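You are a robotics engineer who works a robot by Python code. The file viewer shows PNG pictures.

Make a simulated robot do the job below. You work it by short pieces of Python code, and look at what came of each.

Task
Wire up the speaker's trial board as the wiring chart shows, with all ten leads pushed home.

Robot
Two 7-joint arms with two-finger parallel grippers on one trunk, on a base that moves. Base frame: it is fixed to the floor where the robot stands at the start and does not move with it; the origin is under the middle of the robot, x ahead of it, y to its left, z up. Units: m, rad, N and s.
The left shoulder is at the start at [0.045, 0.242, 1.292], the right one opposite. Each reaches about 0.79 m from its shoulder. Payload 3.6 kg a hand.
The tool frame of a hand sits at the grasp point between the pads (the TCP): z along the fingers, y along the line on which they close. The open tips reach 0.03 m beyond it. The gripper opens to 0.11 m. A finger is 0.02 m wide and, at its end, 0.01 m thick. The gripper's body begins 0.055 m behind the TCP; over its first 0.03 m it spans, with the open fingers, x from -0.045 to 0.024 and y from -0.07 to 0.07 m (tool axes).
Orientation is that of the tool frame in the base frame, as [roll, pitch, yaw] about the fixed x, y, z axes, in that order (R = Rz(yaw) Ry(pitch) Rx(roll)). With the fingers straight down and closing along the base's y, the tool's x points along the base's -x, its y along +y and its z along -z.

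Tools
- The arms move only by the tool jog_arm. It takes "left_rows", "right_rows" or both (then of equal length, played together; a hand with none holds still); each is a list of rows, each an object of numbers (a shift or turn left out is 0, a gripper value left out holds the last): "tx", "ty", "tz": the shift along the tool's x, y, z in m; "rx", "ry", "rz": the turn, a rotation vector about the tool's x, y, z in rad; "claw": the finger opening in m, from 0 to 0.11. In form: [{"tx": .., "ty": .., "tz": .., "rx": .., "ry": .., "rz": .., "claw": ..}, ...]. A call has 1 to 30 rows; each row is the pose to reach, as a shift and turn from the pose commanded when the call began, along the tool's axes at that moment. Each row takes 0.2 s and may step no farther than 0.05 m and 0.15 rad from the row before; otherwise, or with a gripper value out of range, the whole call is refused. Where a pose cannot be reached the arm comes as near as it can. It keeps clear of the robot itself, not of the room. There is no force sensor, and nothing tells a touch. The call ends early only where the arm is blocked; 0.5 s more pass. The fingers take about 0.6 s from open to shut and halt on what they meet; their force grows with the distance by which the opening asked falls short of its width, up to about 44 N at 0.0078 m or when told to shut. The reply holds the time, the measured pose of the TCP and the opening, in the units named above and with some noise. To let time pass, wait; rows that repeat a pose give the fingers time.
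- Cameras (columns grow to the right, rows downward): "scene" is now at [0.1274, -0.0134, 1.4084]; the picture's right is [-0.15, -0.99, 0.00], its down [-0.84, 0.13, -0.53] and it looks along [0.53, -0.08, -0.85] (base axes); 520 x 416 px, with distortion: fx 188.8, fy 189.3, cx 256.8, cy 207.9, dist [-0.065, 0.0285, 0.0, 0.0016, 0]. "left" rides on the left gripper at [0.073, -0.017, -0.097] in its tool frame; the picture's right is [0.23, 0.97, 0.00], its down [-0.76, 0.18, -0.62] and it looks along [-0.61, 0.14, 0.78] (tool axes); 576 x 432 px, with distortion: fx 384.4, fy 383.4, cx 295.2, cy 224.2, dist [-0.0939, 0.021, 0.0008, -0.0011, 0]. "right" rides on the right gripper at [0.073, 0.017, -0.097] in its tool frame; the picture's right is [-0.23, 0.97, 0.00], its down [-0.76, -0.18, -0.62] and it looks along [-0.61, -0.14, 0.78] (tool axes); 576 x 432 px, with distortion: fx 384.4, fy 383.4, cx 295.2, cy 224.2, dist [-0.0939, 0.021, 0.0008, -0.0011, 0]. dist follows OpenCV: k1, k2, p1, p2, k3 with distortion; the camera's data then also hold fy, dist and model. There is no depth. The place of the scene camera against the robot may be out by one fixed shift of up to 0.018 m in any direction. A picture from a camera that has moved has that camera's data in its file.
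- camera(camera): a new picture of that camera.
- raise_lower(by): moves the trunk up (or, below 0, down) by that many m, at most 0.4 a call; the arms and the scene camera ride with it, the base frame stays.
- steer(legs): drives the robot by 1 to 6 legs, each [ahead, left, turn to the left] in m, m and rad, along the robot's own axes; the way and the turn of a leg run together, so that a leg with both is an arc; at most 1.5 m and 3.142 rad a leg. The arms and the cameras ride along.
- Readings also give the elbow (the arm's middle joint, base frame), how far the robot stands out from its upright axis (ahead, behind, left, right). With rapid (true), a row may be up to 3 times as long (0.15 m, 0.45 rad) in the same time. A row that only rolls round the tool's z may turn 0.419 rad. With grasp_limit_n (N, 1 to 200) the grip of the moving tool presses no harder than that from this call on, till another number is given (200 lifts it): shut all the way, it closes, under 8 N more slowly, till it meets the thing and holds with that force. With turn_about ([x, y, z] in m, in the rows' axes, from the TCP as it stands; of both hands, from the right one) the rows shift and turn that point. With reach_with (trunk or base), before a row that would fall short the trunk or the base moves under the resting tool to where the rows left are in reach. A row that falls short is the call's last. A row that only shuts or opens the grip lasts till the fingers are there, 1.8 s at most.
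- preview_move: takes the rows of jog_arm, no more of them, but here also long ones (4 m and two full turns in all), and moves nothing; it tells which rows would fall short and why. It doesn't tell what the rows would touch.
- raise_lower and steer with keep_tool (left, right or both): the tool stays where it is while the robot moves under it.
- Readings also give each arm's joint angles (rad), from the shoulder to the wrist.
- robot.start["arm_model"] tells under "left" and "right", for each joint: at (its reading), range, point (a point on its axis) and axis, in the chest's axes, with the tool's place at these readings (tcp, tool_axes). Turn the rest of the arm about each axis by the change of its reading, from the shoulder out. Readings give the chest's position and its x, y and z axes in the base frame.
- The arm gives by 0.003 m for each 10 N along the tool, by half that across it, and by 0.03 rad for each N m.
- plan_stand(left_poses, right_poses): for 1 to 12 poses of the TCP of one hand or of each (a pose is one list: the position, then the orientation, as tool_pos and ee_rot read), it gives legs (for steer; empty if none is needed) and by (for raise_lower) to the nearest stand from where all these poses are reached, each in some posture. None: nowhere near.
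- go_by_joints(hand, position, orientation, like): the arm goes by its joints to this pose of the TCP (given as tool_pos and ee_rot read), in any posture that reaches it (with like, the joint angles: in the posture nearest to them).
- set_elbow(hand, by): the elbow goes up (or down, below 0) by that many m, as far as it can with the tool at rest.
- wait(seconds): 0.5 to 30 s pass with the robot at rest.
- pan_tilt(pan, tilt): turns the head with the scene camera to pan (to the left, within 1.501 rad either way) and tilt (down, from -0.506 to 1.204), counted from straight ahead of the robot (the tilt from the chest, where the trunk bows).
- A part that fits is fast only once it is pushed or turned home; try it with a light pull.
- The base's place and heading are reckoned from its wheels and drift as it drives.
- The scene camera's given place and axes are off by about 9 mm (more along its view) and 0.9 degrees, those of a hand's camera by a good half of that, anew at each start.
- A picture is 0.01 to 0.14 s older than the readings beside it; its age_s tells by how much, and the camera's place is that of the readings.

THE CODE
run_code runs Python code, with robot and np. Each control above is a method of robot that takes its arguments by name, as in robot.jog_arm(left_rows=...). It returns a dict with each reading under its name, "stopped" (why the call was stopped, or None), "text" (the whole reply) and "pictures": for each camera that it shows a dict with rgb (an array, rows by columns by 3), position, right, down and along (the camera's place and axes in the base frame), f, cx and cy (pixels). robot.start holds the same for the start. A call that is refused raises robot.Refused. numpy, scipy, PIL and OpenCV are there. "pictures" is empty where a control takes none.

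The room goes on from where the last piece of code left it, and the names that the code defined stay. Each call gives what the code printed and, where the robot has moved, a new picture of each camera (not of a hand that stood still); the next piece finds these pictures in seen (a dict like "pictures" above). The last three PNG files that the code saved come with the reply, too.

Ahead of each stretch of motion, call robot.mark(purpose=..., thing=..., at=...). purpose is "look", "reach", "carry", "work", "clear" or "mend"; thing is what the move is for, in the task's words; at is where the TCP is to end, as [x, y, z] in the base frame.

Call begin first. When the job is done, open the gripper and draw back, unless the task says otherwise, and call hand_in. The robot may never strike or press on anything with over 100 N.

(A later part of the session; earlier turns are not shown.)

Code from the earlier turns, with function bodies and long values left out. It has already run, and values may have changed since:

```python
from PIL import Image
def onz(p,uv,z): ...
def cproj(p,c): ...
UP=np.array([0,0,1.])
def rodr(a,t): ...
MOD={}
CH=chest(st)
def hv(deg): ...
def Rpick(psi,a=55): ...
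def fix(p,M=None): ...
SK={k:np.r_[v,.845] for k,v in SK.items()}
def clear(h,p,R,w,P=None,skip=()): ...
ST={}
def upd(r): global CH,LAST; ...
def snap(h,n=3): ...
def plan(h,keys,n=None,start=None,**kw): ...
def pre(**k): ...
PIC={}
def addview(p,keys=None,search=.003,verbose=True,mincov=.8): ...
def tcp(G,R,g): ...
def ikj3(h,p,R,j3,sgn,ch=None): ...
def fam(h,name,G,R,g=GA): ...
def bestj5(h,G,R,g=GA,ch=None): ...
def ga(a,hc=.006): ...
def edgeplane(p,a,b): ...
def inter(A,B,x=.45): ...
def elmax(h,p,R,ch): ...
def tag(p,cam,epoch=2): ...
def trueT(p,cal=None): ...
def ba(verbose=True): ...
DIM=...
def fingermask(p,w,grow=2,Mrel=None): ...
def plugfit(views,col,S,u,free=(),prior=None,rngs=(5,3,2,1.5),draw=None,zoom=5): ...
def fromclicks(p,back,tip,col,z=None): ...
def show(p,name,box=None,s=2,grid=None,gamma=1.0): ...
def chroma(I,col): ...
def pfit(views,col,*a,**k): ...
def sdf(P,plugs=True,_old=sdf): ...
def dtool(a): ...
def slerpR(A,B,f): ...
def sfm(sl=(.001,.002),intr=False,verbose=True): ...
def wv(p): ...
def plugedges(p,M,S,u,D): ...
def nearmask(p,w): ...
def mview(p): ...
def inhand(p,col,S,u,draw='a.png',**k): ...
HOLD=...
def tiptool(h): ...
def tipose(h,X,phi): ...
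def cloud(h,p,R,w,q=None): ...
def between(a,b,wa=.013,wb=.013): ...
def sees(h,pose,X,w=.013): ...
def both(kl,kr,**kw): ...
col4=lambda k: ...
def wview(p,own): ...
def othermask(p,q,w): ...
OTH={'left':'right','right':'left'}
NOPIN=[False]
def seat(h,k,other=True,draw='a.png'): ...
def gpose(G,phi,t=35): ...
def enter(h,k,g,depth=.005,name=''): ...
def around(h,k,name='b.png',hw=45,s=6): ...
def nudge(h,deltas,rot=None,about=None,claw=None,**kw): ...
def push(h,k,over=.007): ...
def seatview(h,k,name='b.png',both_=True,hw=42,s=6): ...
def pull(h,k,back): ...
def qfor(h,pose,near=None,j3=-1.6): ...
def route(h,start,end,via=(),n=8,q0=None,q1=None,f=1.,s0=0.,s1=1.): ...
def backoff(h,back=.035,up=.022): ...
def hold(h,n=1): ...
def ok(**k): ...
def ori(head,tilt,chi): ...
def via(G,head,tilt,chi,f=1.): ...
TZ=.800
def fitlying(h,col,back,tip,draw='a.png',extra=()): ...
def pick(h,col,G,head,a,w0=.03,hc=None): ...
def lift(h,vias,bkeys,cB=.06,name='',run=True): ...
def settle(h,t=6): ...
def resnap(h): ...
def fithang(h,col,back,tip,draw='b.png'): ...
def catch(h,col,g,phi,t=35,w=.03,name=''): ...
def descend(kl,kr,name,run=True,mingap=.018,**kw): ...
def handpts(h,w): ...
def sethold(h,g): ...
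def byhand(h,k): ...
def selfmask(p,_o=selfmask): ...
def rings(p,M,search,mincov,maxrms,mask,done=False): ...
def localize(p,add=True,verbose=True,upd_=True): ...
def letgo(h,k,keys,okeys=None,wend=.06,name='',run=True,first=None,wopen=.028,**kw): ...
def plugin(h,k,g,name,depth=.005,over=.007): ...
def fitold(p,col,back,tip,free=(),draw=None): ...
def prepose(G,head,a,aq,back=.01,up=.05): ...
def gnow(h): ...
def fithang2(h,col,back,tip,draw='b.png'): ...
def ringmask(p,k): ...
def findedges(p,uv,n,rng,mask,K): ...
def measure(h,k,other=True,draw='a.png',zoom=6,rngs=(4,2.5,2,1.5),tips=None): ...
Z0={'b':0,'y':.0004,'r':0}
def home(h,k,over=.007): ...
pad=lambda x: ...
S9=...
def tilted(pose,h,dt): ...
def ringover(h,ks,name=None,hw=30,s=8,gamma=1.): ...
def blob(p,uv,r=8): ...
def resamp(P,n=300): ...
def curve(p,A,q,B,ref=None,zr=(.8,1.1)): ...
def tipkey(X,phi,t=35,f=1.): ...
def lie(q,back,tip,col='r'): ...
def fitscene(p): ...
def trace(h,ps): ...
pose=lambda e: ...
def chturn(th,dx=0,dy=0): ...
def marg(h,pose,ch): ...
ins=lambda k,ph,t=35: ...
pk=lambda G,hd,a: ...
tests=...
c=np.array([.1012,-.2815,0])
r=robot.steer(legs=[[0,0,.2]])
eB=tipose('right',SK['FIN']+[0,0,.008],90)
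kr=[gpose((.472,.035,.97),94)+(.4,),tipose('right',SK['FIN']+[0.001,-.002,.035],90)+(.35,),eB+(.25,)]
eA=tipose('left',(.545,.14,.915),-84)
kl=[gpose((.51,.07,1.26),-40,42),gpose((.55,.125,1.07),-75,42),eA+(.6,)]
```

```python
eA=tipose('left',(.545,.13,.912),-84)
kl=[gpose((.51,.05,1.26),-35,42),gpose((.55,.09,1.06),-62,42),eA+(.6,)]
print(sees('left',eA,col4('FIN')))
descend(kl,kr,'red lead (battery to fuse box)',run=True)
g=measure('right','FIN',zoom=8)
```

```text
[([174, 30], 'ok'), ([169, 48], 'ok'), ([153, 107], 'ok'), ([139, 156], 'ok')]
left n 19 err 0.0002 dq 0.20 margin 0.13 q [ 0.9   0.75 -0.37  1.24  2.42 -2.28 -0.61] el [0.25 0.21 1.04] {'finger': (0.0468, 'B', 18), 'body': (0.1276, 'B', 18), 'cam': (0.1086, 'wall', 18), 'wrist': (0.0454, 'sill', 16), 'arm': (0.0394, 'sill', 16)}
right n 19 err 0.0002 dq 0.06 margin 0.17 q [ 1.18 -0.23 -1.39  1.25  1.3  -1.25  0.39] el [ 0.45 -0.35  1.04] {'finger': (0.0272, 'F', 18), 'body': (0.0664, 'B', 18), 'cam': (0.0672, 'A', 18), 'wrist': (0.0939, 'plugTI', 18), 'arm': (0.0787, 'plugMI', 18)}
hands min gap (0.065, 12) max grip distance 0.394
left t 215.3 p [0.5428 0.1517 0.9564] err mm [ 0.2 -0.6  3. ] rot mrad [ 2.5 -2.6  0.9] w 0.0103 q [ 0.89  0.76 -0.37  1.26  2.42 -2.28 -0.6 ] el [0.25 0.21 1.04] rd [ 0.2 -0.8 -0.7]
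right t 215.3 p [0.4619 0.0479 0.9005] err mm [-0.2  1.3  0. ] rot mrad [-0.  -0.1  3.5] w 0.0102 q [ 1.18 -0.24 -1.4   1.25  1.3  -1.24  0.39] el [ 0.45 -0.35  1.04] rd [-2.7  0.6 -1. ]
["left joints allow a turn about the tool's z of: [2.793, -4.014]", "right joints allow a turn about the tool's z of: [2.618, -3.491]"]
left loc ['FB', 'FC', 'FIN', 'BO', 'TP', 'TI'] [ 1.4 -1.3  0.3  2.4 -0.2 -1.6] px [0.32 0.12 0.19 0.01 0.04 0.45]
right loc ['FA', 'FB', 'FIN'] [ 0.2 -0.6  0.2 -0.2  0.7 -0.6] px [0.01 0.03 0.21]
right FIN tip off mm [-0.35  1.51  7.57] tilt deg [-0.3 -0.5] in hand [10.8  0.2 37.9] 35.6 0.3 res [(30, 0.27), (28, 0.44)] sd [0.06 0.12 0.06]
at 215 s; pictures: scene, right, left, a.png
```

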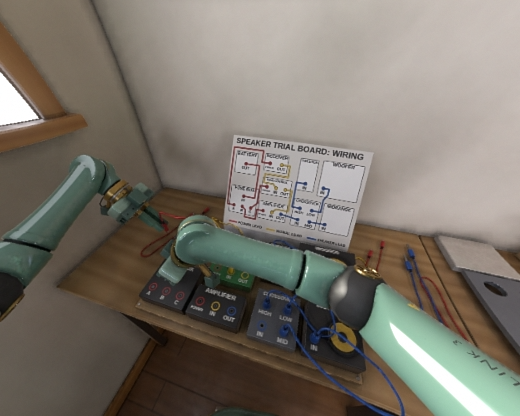

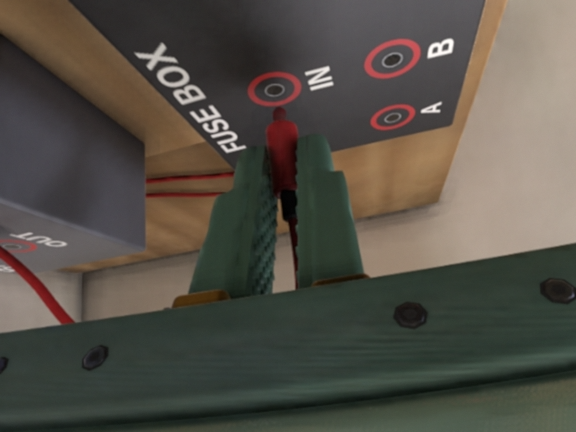

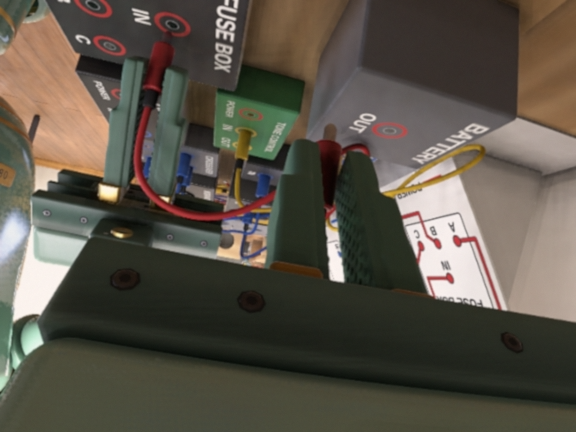

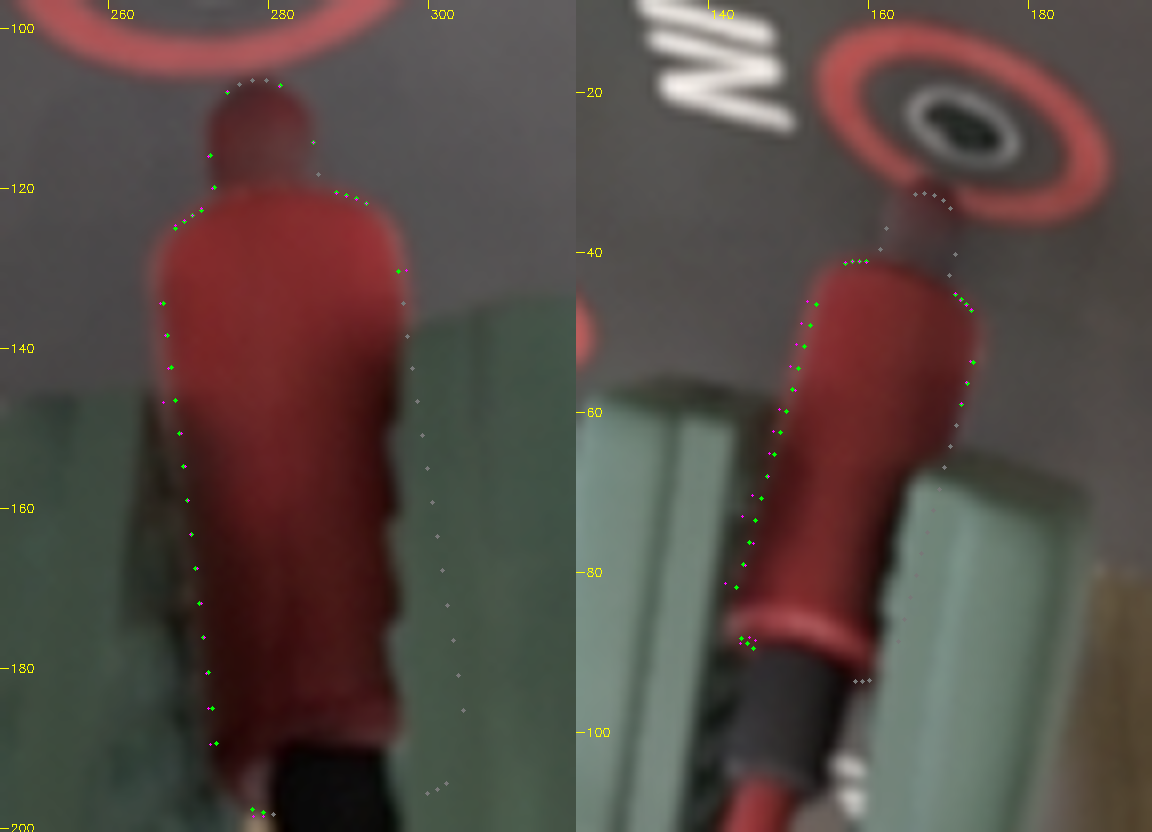

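```python
print(Z0)
sethold('right',g);enter('right','FIN',g,.004,'red plug into fuse box IN');print(byhand('right','FIN')*1e3)
resnap('left');around('right','FIN')
```

```text
{'b': 0, 'y': 0.0004, 'r': 0}
["right joints allow a turn about the tool's z of: [2.793, -3.491]"]
right t 216.6 moved [-0.02 -2.33 -9.94] asked [  0.35  -1.51 -11.57] rot [ 4.3 -3.4 -2. ] w 0.0102 rings 3
tip by hand [-0.15 -0.62 -2.31]
[-0.1768 -0.5888  6.9929]
at 217 s; pictures: scene, right, b.png
```

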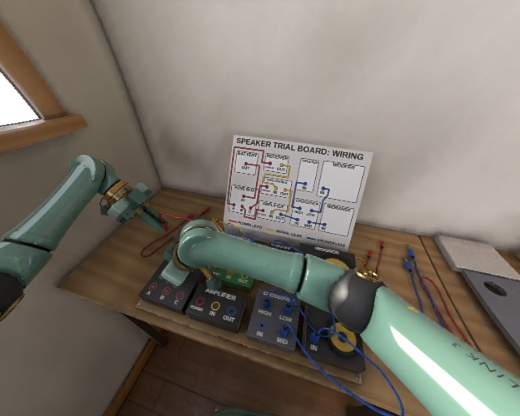

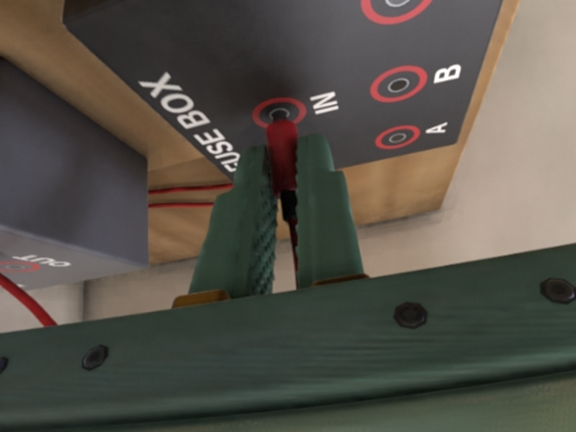

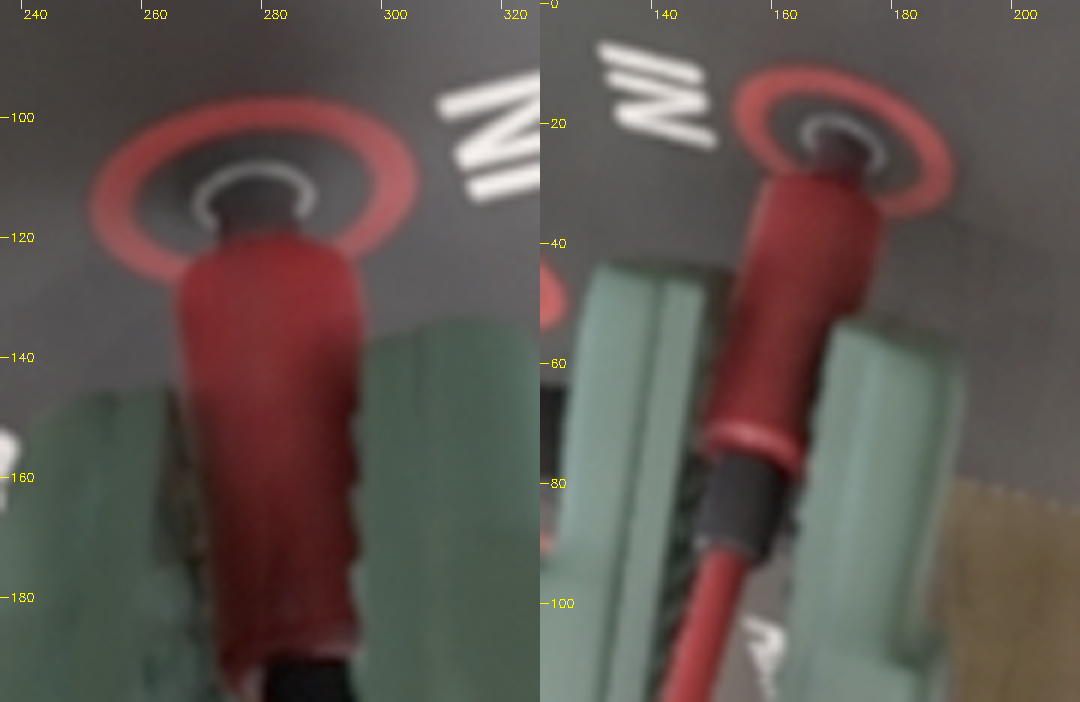

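```python
push('right','FIN',.007);resnap('left');seatview('right','FIN');gs=seat('right','FIN')
```

```text
["right joints allow a turn about the tool's z of: [2.618, -3.316]"]
right t 217.5 moved [ 0.    0.14 -7.22] asked [  0.     0.   -13.99] rot [15.2  1.1  2. ] w 0.0102 rings 3
shoulder by hand [-0.24  0.11 -0.02]
right FIN gap mm [-0.32 -0.76  0.54] by hand [-0.24  0.11 -0.02] [(24, 0.17), (27, 0.81)]
at 218 s; pictures: scene, right, b.png, a.png
```

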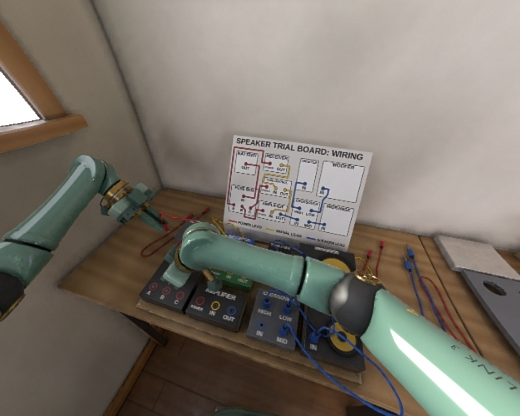

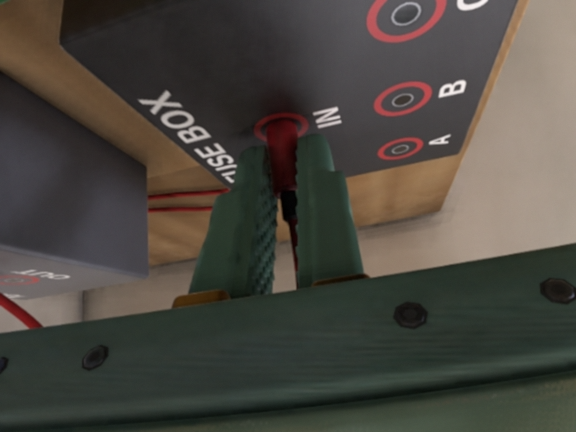

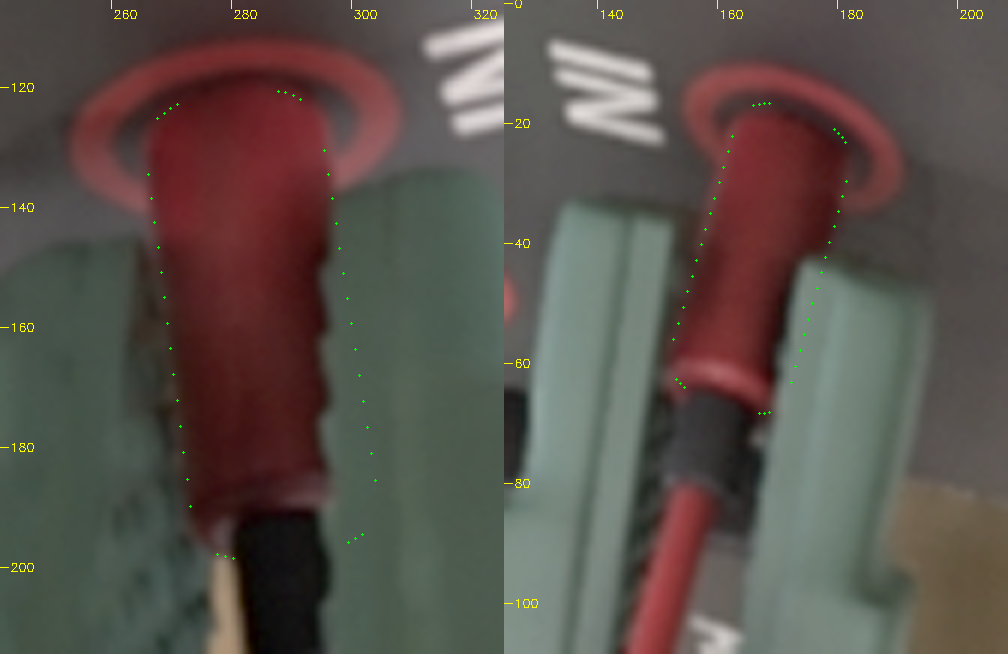

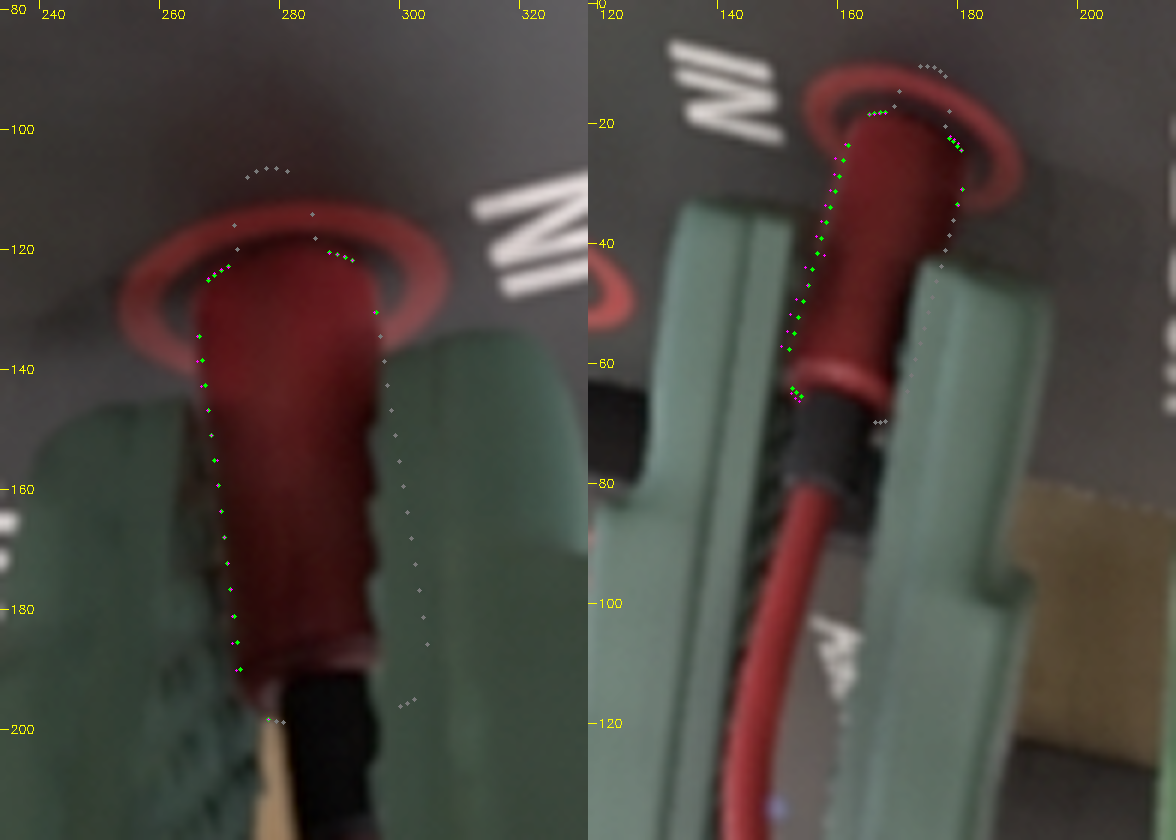

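```python
before=PIC['left'];bR=PIC['right']
nudge('right',[-UP*.006,-UP*.0102]);print(byhand('right','FIN')*1e3);resnap('left')
a=show(before,None,(140,0,200,70),8,10,.7);b=show(PIC['left'],None,(140,0,200,70),8,10,.7)
c=show(bR,None,(250,100,310,170),8,10,.7);d=show(PIC['right'],None,(250,100,310,170),8,10,.7)
Image.fromarray(np.vstack([np.hstack([a,b]),np.hstack([c,d])])).save('b.png');gs=seat('right','FIN',draw=None)
```

```text
["right joints allow a turn about the tool's z of: [2.443, -3.316]"]
right t 218.3 moved [-0.28 -0.37 -0.92] asked [  0.    0.  -10.2] rot [14.2 -6.3 -0.9] w 0.0102 rings 3
[-0.2786  0.2614 -0.7476]
right FIN gap mm [-0.2  -0.6   0.42] by hand [-0.28  0.26 -0.75] [(25, 0.26), (27, 0.73)]
at 218 s; pictures: scene, b.png
```

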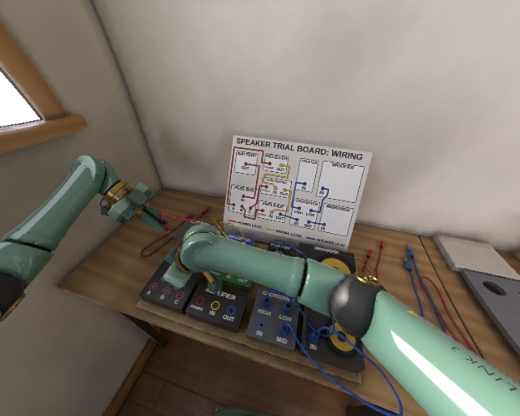

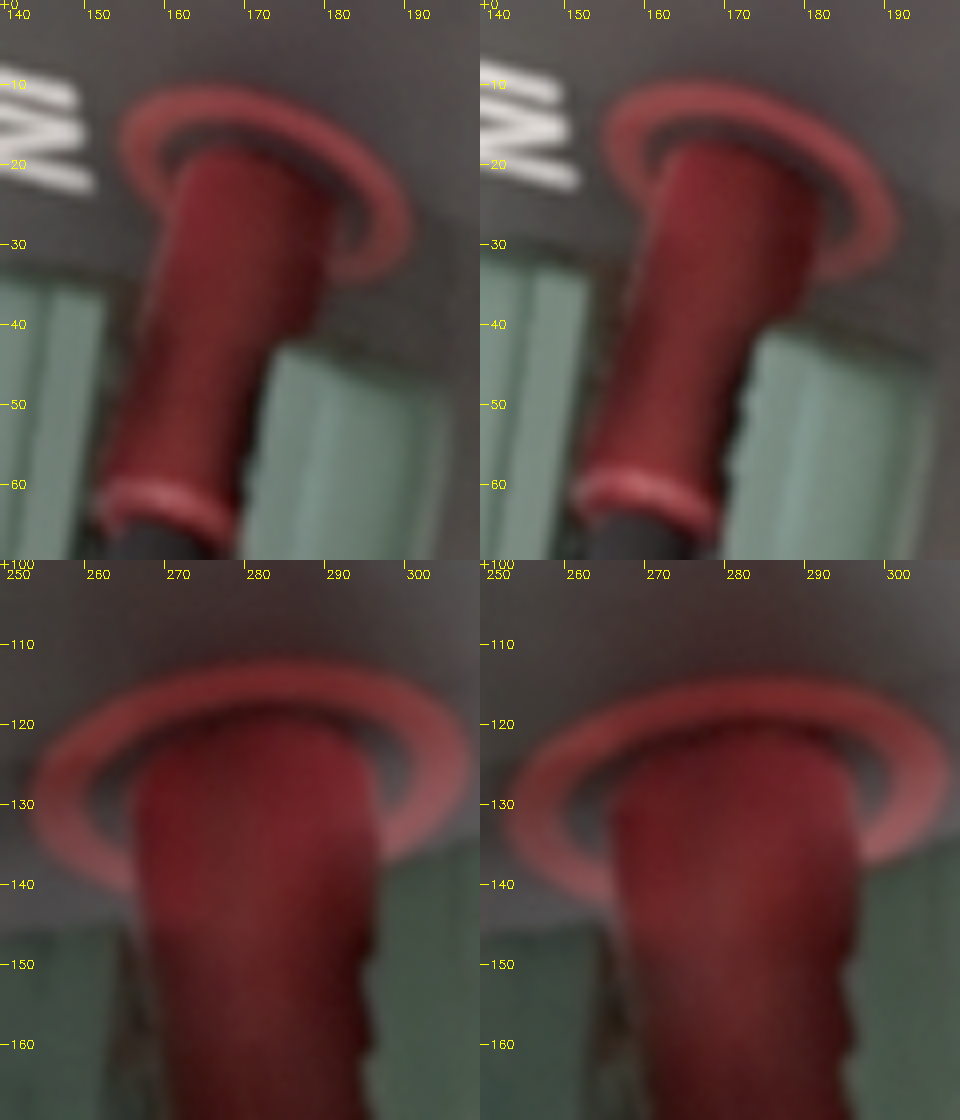

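```python
pull('right','FIN',.0178);resnap('left');seatview('right','FIN');gs=seat('right','FIN',draw=None)
show(PIC['left'],'a.png',(100,60,500,300),3,20,.7)
```

```text
["right joints allow a turn about the tool's z of: [2.618, -3.316]"]
right t 219.1 moved [0.17 1.19 0.12] asked [ 0.   0.  17.8] rot [-25.3   4.9   0.2] w 0.0102 rings 3
shoulder by hand [-0.29  0.52 -0.97]
right FIN gap mm [-0.12 -0.31  0.3 ] by hand [-0.29  0.52 -0.97] [(25, 0.28), (27, 0.66)]
at 219 s; pictures: scene, b.png, a.png
```

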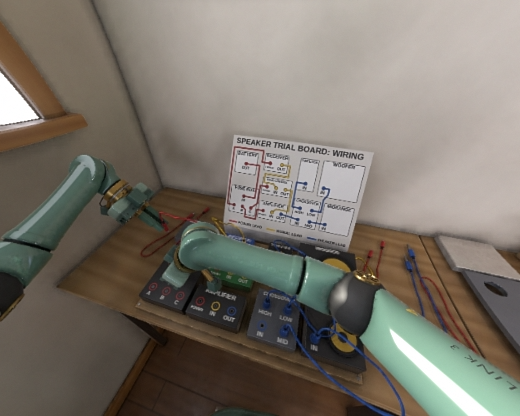

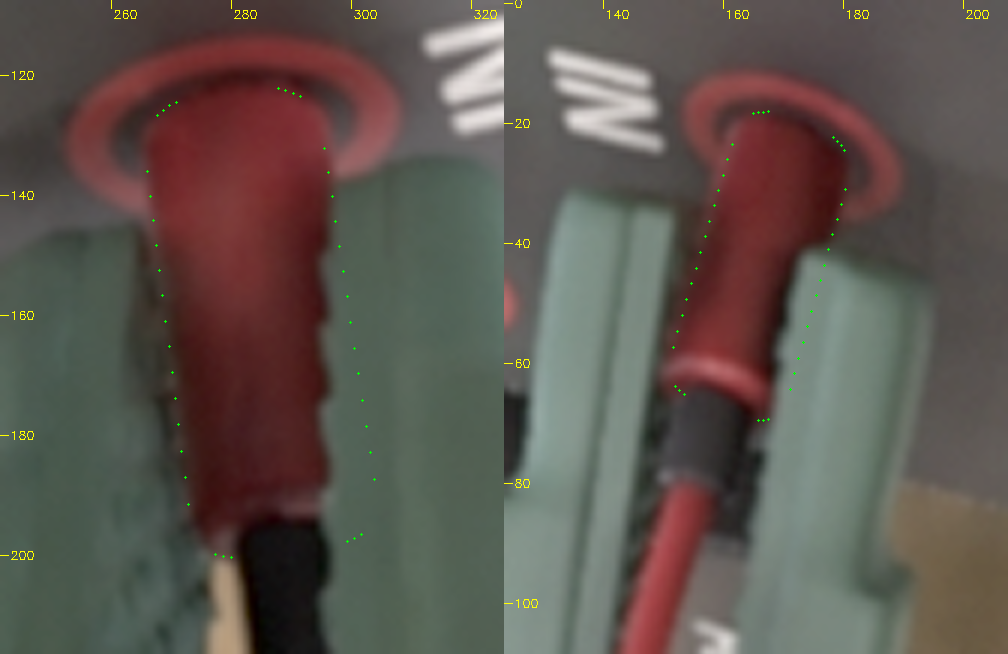

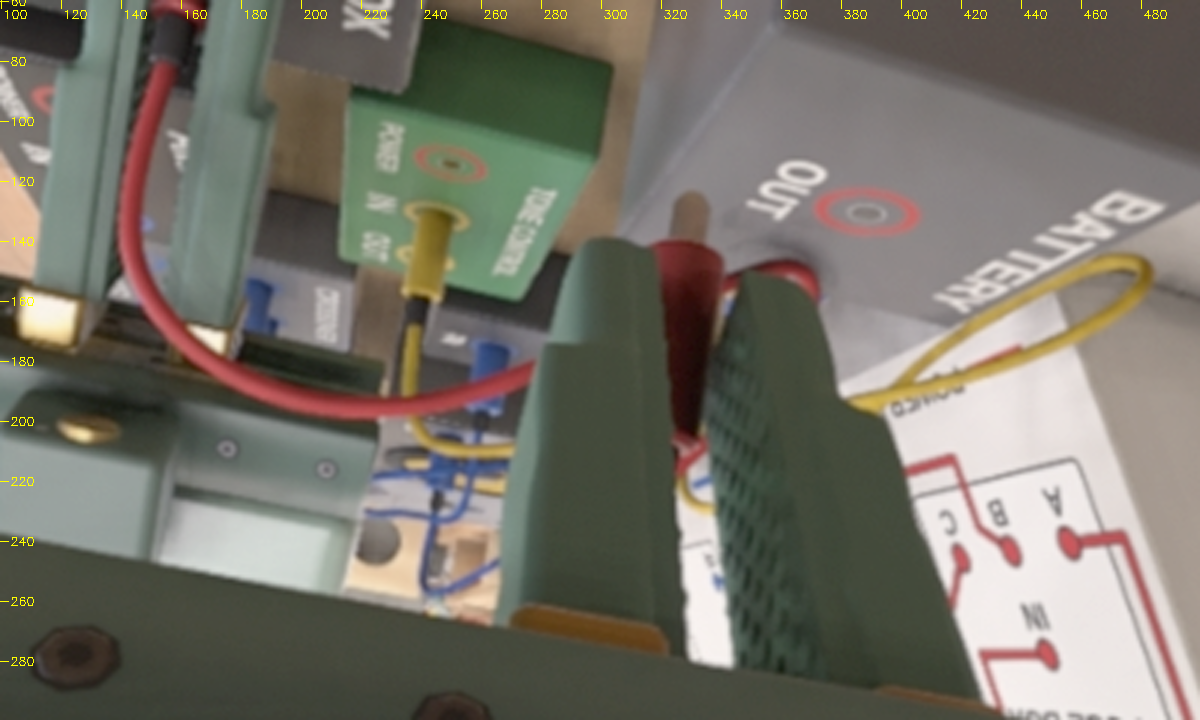

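```python
eA=tipose('left',SK['BO']+[0,0,.008],-80)
vw=gpose((.485,-.015,.975),58)
print(sees('right',vw,col4('BO'),.06),sees('left',eA,col4('BO')))
letgo('right','FIN',[backoff('right',.035,.022),vw+(.8,)],[tipose('left',SK['BO']+[-.008,.012,.02],-81),eA+(.5,)],name='red plug to battery OUT',wopen=.026)
g=measure('left','BO',zoom=8)
```

```text
[([248, 149], 'ok'), ([250, 163], 'ok'), ([254, 208], 'ok'), ([258, 246], 'ok')] [([334, 107], 'ok'), ([330, 133], 'hid'), ([316, 220], 'hid'), ([303, 295], 'hid')]
left n 12 err 0.0001 dq 0.05 margin 0.44 q [ 0.93  0.56 -0.37  1.17  2.18 -2.15 -0.62] el [0.29 0.17 1.02] {'finger': (0.0232, 'B', 11), 'body': (0.0785, 'B', 11), 'cam': (0.1097, 'B', 11), 'wrist': (0.0457, 'sill', 0), 'arm': (0.0397, 'sill', 0)}
right n 12 err 0.0001 dq 0.18 margin 0.18 q [ 1.32 -0.08 -1.35  1.73  1.28 -1.76  1.4 ] el [ 0.49 -0.39  1.08] {'finger': (0.0094, 'F', 0), 'body': (0.0543, 'B', 0), 'cam': (0.0484, 'A', 0), 'wrist': (0.0774, 'plugTI', 0), 'arm': (0.0696, 'plugMI', 0)}
hands min gap (0.081, 0) max grip distance 0.161
left t 222.8 p [0.5948 0.0981 0.9306] err mm [-0.9  0.  -1.4] rot mrad [-2.6  3.6 -0. ] w 0.0103 q [ 0.93  0.57 -0.38  1.17  2.18 -2.13 -0.62] el [0.29 0.17 1.02] rd [-0.2 -0.2 -0.1]
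right t 222.8 p [ 0.477  -0.0231  0.994 ] err mm [-1.3  2.6  1. ] rot mrad [-2.8  2.4 -1. ] w 0.0595 q [ 1.32 -0.09 -1.35  1.71  1.28 -1.77  1.41] el [ 0.49 -0.39  1.08] rd [-1.1 -0.5 -1.7]
["left joints allow a turn about the tool's z of: [2.793, -4.014]", "right joints allow a turn about the tool's z of: [1.745, -4.538]"]
right loc ['RP', 'RO'] [ 0.2 -2.  -0.6 -0.4  0.1 -0.3] px [0.01 0.13]
left loc ['BO', 'AP', 'AI', 'AO', 'TP', 'TI', 'CI', 'TW'] [ 1.4 -0.5  0.3  0.5  0.3 -0.9] px [0.36 0.15 0.07 0.15 0.11 0.15 0.26 0.14]
left BO tip off mm [ 0.62 -1.65  6.37] tilt deg [-0.5  0.8] in hand [ 4.7  0.2 40.1] 43.5 -0.1 res [(26, 0.26), (29, 0.19)] sd [0.08 0.12 0.08]
at 223 s; pictures: scene, right, left, a.png
```

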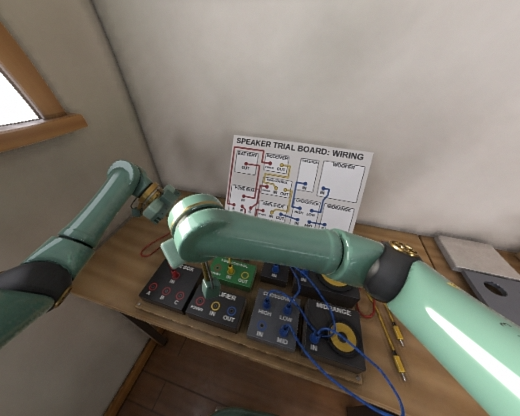

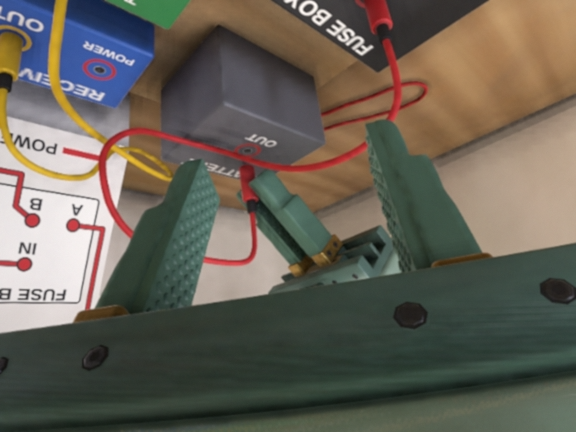

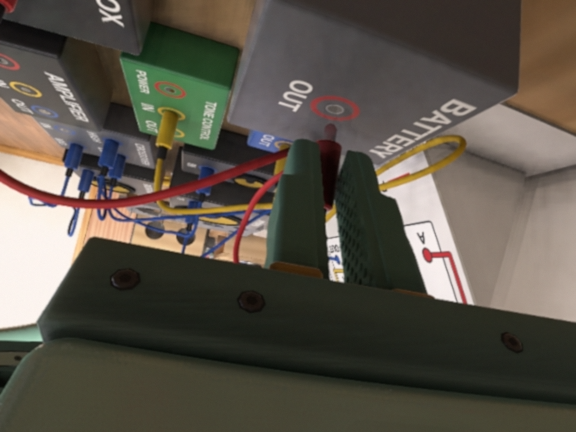

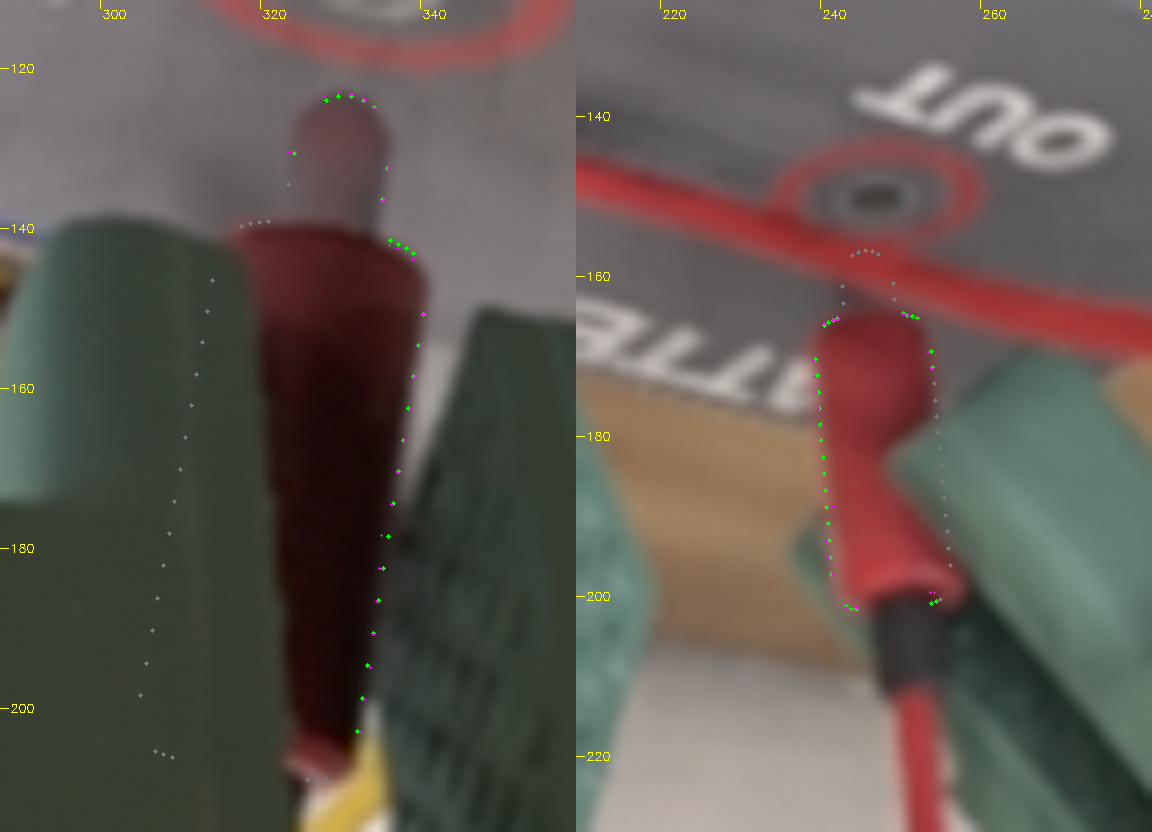

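```python
p=PIC['right'];print(cproj(p,(SK['BO']-p['M'][:3,3])@p['M'][:3,:3]))
def dark(p,uv,r=3):
    x,y=int(round(uv[0])),int(round(uv[1]));I=p['rgb'][y-r:y+r+1,x-r-2:x+r+3].astype(float).mean(2);th=(I.min()+np.percentile(I,75))/2
    W=np.clip((th-I)/(th-I.min())*2+.5,0,1)*(I<th+.25*(th-I.min()));yy,xx=np.mgrid[y-r:y+r+1,x-r-2:x+r+3];return np.array([(W*xx).sum(),(W*yy).sum()])/W.sum()
uv=dark(p,(247,150));print(uv);localize(p,add=False,extra={'BO':uv})
g=measure('left','BO',zoom=8)
Image.fromarray(np.hstack([ringover('right',['BO']),ringover('left',['BO'])])).save('b.png')
```

```text
[247.0695 150.3784]
[247.1758 150.1532]
right loc ['RP', 'RO', 'BO'] [ 0.2 -2.  -0.5  0.4  0.5 -1. ] px [0.04 0.19 0.05]
left BO tip off mm [ 0.68 -1.72  6.4 ] tilt deg [-0.4  0.8] in hand [ 4.6  0.3 40.1] 43.5 -0.0 res [(26, 0.29), (29, 0.23)] sd [0.08 0.12 0.08]
at 223 s; pictures: a.png, b.png
```

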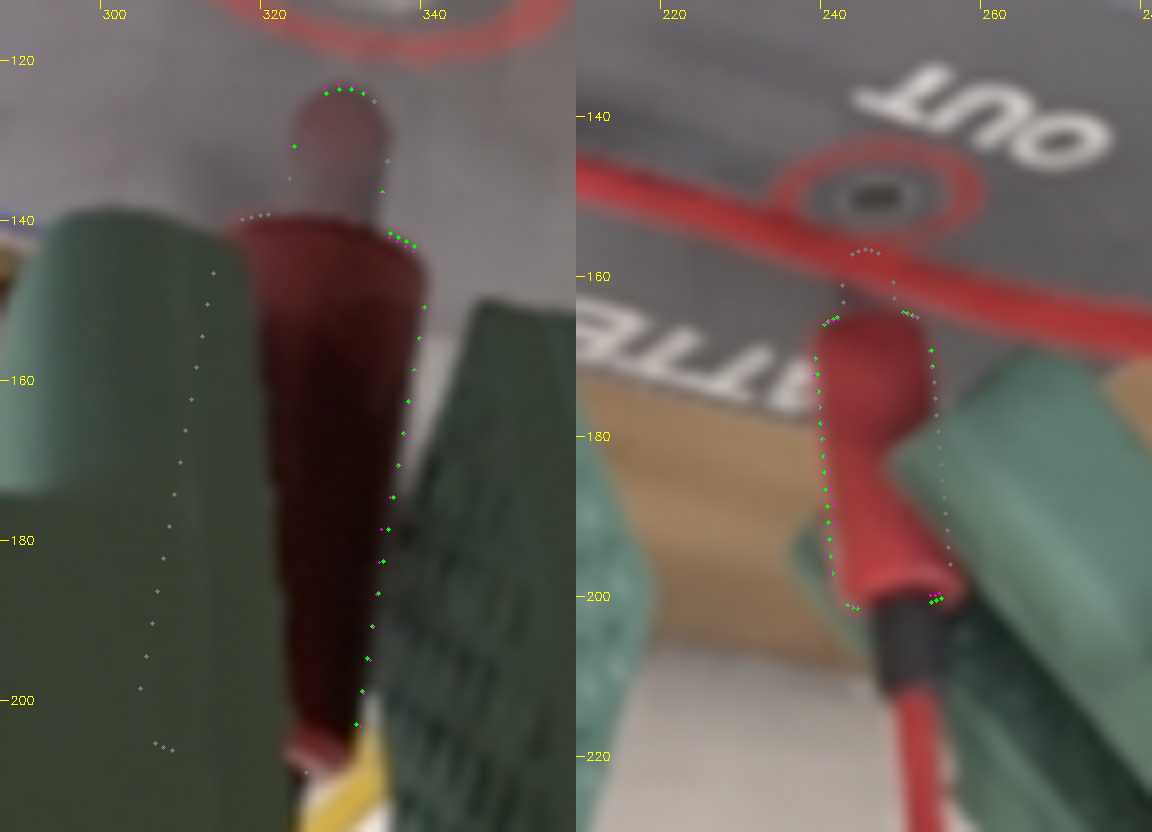

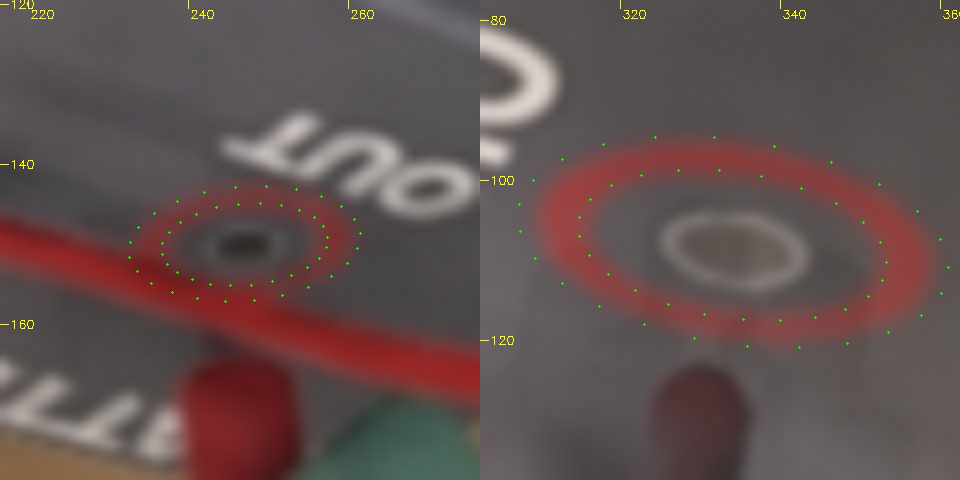

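```python
def plugin(h,k,g,name,depth=.005,over=.007,thr=None):
    sethold(h,g);enter(h,k,g,depth,name);Lp=DIM[HOLD[h]['col']]['Lp'];z=byhand(h,k)[2]-Lp
    NOPIN[0]=True
    try: gi=pfit([mview(PIC[h])],HOLD[h]['col'],HOLD[h]['S'],HOLD[h]['u'],prior=lambda S,u:np.r_[(S-HOLD[h]['S'])/.001,(u-HOLD[h]['u'])/.02],rngs=(3,2,1.5))
    finally: NOPIN[0]=False
    slip=(gi['S']-HOLD[h]['S'])@HOLD[h]['u'];print('depth %.1f slip %.1f'%(z*1e3,slip*1e3))
    if z<-(thr or depth-.0013) and abs(slip)<.0012 and PIC[h]['nr']>=1: home(h,k,over)
    else: print('CHECK');resnap(OTH[h]);around(h,k)
plugin('left','BO',g,'red plug into battery OUT',depth=.004,thr=.0018)
```

```text
["left joints allow a turn about the tool's z of: [2.618, -4.014]"]
left t 224.1 moved [-1.15  3.65 -9.19] asked [ -0.99   2.33 -10.78] rot [-17.2  -8.5   0.9] w 0.0103 rings 5
tip by hand [-0.09  1.22 -2.35]
depth -2.3 slip -0.2
["left joints allow a turn about the tool's z of: [2.618, -4.014]"]
left t 225.0 moved [ 0.02 -0.27 -7.38] asked [  0.     0.   -13.95] rot [-9.4 -6.9 -1.1] w 0.0103 rings 6
shoulder by hand [ 0.11  0.67 -0.16]
["left joints allow a turn about the tool's z of: [2.618, -4.014]"]
left t 225.6 moved [ 0.31 -0.85  0.3 ] asked [0.   0.   8.14] rot [11.3 10.4  0.2] w 0.0103 rings 5
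shoulder by hand [ 0.09  0.18 -0.18]
at 226 s; pictures: scene, left, b.png
```

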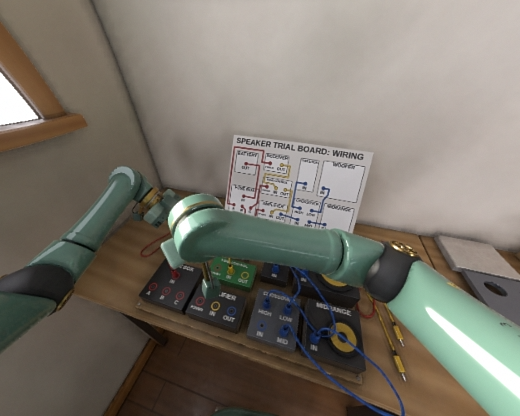

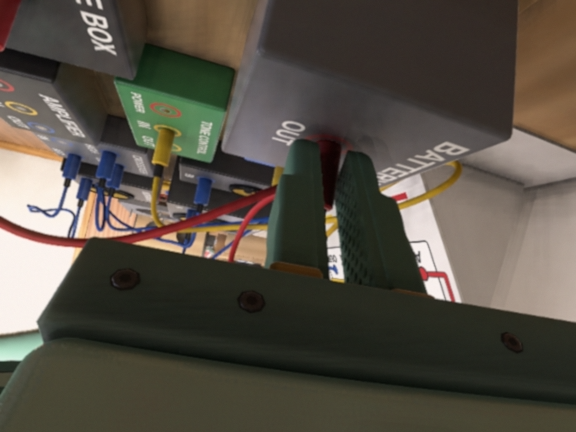

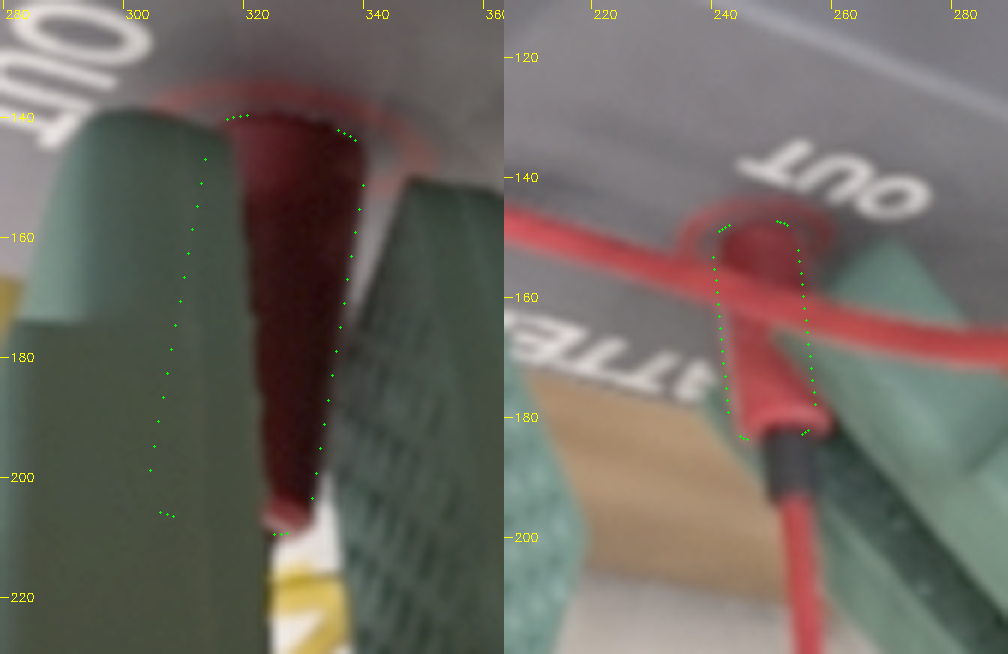

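```python
fitscene(S9);q=fix(S9);show(S9,'a.png',(130,205,190,245),16,10,.7)
for uv in [(147.5,228.7),(152,224.5),(145,232),(140,236)]: print(uv,onz(q,uv,TZ+.0056))
G=np.array([.712,.193,.8056]);hd=-25
keys=[backoff('left',.035,.025),via((.60,.16,.965),-65,38,85,1),via((.645,.20,.94),-40,45,25,1),prepose(G,hd,55,50)+(.8,)]
letgo('left','BO',keys,name='red lead (fuse box A to receiver)',wopen=.026,wend=.03,run=False,v=.2,w=.72)
print(sees('left',keys[-1],[G,G+.02*hv(-15)],.03))
```

```text
scene 10 [ 0.  -0.1 -0.3 -0.   0.3  0.2]
(147.5, 228.7) [0.7125 0.1941 0.8056]
(152, 224.5) [0.7357 0.1884 0.8056]
(145, 232) [0.6956 0.1944 0.8056]
(140, 236) [0.6747 0.2022 0.8056]
left n 26 err 0.2003 dq 1.33 margin 0.02 q [ 1.72  0.68 -2.48  0.95  0.29  0.54 -1.89] el [0.33 0.2  1.17] {'finger': (0.006, 'B', 0), 'body': (0.0434, 'B', 25), 'cam': (0.0624, 'wall', 13), 'wrist': (0.0338, 'sill', 12), 'arm': (0.0278, 'sill', 12)}
hands min gap (0.115, 0) max grip distance 0.325
preview: left hand would fall short: row 20, 21, 22, 23, 24, 25, 26 (row 20: joint 7 at its end (1 is at the shoulder); short by 0.004 m and 0.035 rad; another posture of the arm reaches the last pose; with reach_with the robot looks for a place from which the rows are in reach)
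[([302, 193], 'hid'), ([301, 158], 'hid')]
at 226 s; pictures: scene, a.png
```

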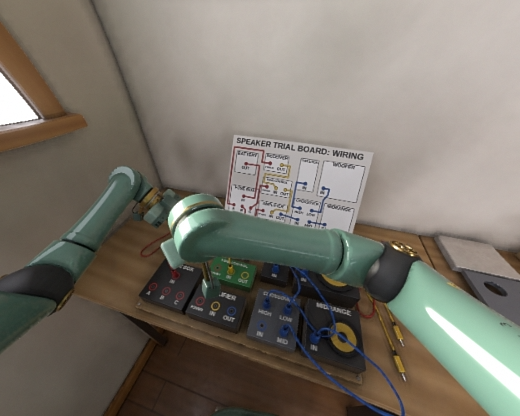

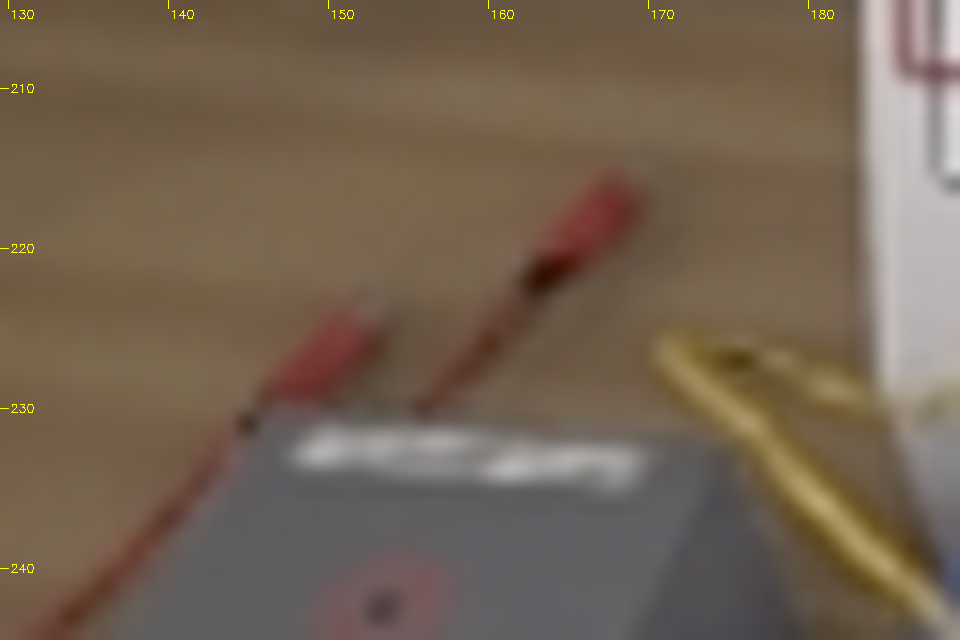

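```python
G=np.array([.716,.193,.8056])
for hd in (-20,-12,-5,2):
    for a_ in (50,55):
        ps=pk(G,hd,a_);print(hd,a_,marg('left',ps,CH),clear('left',ps[0],ps[1],.03,skip=('table',)))
hd=-8
keys=[backoff('left',.035,.025),via((.60,.16,.965),-65,36,85,1),via((.645,.20,.94),-30,42,35,1),prepose(G,hd,55,50)+(.8,)]
trace('left',plan('left',keys,v=.2,w=.72,sm=.18))
```

```text
-20 50 (0.34, 4) {'finger': (0.0472, 'B'), 'body': (0.0168, 'B'), 'cam': (0.1137, 'B'), 'wrist': (0.0558, 'B')}
-20 55 (0.34, 4) {'finger': (0.0471, 'B'), 'body': (0.0189, 'B'), 'cam': (0.1135, 'B'), 'wrist': (0.0553, 'B')}
-12 50 (0.49, 4) {'finger': (0.0412, 'B'), 'body': (0.011, 'B'), 'cam': (0.107, 'B'), 'wrist': (0.0399, 'B')}
-12 55 (0.5, 4) {'finger': (0.0412, 'B'), 'body': (0.0102, 'B'), 'cam': (0.1053, 'B'), 'wrist': (0.0376, 'B')}
-5 50 (0.05, 7) {'finger': (0.0349, 'B'), 'body': (0.0046, 'B'), 'cam': (0.1012, 'B'), 'wrist': (0.026, 'B')}
-5 55 (0.6, 4) {'finger': (0.0348, 'B'), 'body': (0.0039, 'B'), 'cam': (0.0981, 'B'), 'wrist': (0.0219, 'B')}
2 50 (0.65, 4) {'finger': (0.0274, 'B'), 'body': (-0.0035, 'B'), 'cam': (0.0955, 'B'), 'wrist': (0.0125, 'B')}
2 55 (0.67, 3) {'finger': (0.0275, 'B'), 'body': (-0.0035, 'B'), 'cam': (0.0911, 'B'), 'wrist': (0.0064, 'B')}
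0 [0.598 0.086 0.9  ] tilt 44 e 0.000 [ 0.92  0.56 -0.37  1.12  2.16 -2.12 -0.69] [0.29 0.17 1.02]
1 [0.597 0.093 0.904] tilt 44 e 0.000 [ 0.93  0.57 -0.37  1.12  2.18 -2.13 -0.68] [0.29 0.17 1.02]
2 [0.595 0.107 0.915] tilt 43 e 0.000 [ 0.95  0.6  -0.37  1.1   2.21 -2.17 -0.68] [0.29 0.18 1.03]
3 [0.594 0.123 0.929] tilt 42 e 0.000 [ 0.97  0.62 -0.36  1.11  2.22 -2.19 -0.71] [0.29 0.18 1.04]
4 [0.596 0.139 0.944] tilt 39 e 0.000 [ 0.98  0.64 -0.33  1.15  2.19 -2.21 -0.78] [0.29 0.19 1.04]
5 [0.599 0.152 0.955] tilt 37 e 0.000 [ 0.98  0.66 -0.3   1.19  2.13 -2.2  -0.87] [0.29 0.19 1.04]
6 [0.604 0.162 0.961] tilt 35 e 0.000 [ 0.97  0.65 -0.25  1.23  2.06 -2.19 -1.  ] [0.28 0.19 1.04]
7 [0.609 0.169 0.959] tilt 34 e 0.000 [ 0.95  0.63 -0.21  1.25  1.98 -2.17 -1.14] [0.28 0.19 1.04]
8 [0.615 0.174 0.956] tilt 34 e 0.000 [ 0.93  0.61 -0.16  1.27  1.89 -2.14 -1.3 ] [0.28 0.18 1.03]
9 [0.621 0.179 0.952] tilt 35 e 0.000 [ 0.9   0.59 -0.12  1.29  1.81 -2.09 -1.46] [0.28 0.18 1.02]
10 [0.627 0.185 0.949] tilt 36 e 0.000 [ 0.88  0.57 -0.07  1.31  1.73 -2.04 -1.64] [0.28 0.17 1.01]
11 [0.633 0.19  0.946] tilt 37 e 0.000 [ 0.85  0.55 -0.03  1.32  1.66 -1.98 -1.82] [0.28 0.17 1.01]
12 [0.639 0.195 0.943] tilt 39 e 0.000 [ 0.83  0.53  0.    1.32  1.6  -1.92 -2.  ] [0.28 0.16 1.  ]
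13 [0.646 0.198 0.938] tilt 41 e 0.000 [ 0.81  0.51  0.03  1.32  1.54 -1.85 -2.18] [0.28 0.16 0.99]
14 [0.652 0.199 0.93 ] tilt 42 e 0.000 [ 0.8   0.49  0.03  1.32  1.48 -1.79 -2.33] [0.28 0.15 0.99]
15 [0.66  0.199 0.921] tilt 42 e 0.000 [ 0.78  0.47  0.03  1.32  1.4  -1.72 -2.47] [0.28 0.15 0.99]
16 [0.668 0.198 0.911] tilt 43 e 0.000 [ 0.77  0.45  0.02  1.31  1.34 -1.64 -2.6 ] [0.28 0.14 0.98]
17 [0.676 0.198 0.901] tilt 44 e 0.000 [ 0.76  0.44  0.01  1.3   1.27 -1.56 -2.74] [0.28 0.14 0.98]
18 [0.683 0.197 0.892] tilt 45 e 0.000 [ 0.75  0.42 -0.01  1.28  1.22 -1.47 -2.88] [0.28 0.14 0.97]
19 [0.691 0.196 0.882] tilt 46 e 0.000 [ 0.74  0.49 -0.14  1.26  1.22 -1.3  -2.98] [0.27 0.15 0.98]
20 [0.699 0.195 0.873] tilt 48 e 0.000 [ 0.9   0.77 -0.73  1.24  1.38 -0.87 -2.98] [0.26 0.21 1.03]
21 [0.705 0.195 0.866] tilt 49 e 0.000 [ 1.32  0.88 -1.54  1.21  1.53 -0.43 -2.98] [0.28 0.23 1.11]
22 [0.707 0.194 0.863] tilt 50 e 0.001 [ 1.46  0.86 -1.81  1.2   1.57 -0.28 -2.98] [0.29 0.23 1.13]
23 [0.708 0.194 0.862] tilt 50 e 0.001 [ 1.48  0.85 -1.85  1.2   1.57 -0.25 -2.98] [0.29 0.23 1.13]
at 226 s; pictures: none, as the robot has not moved
```

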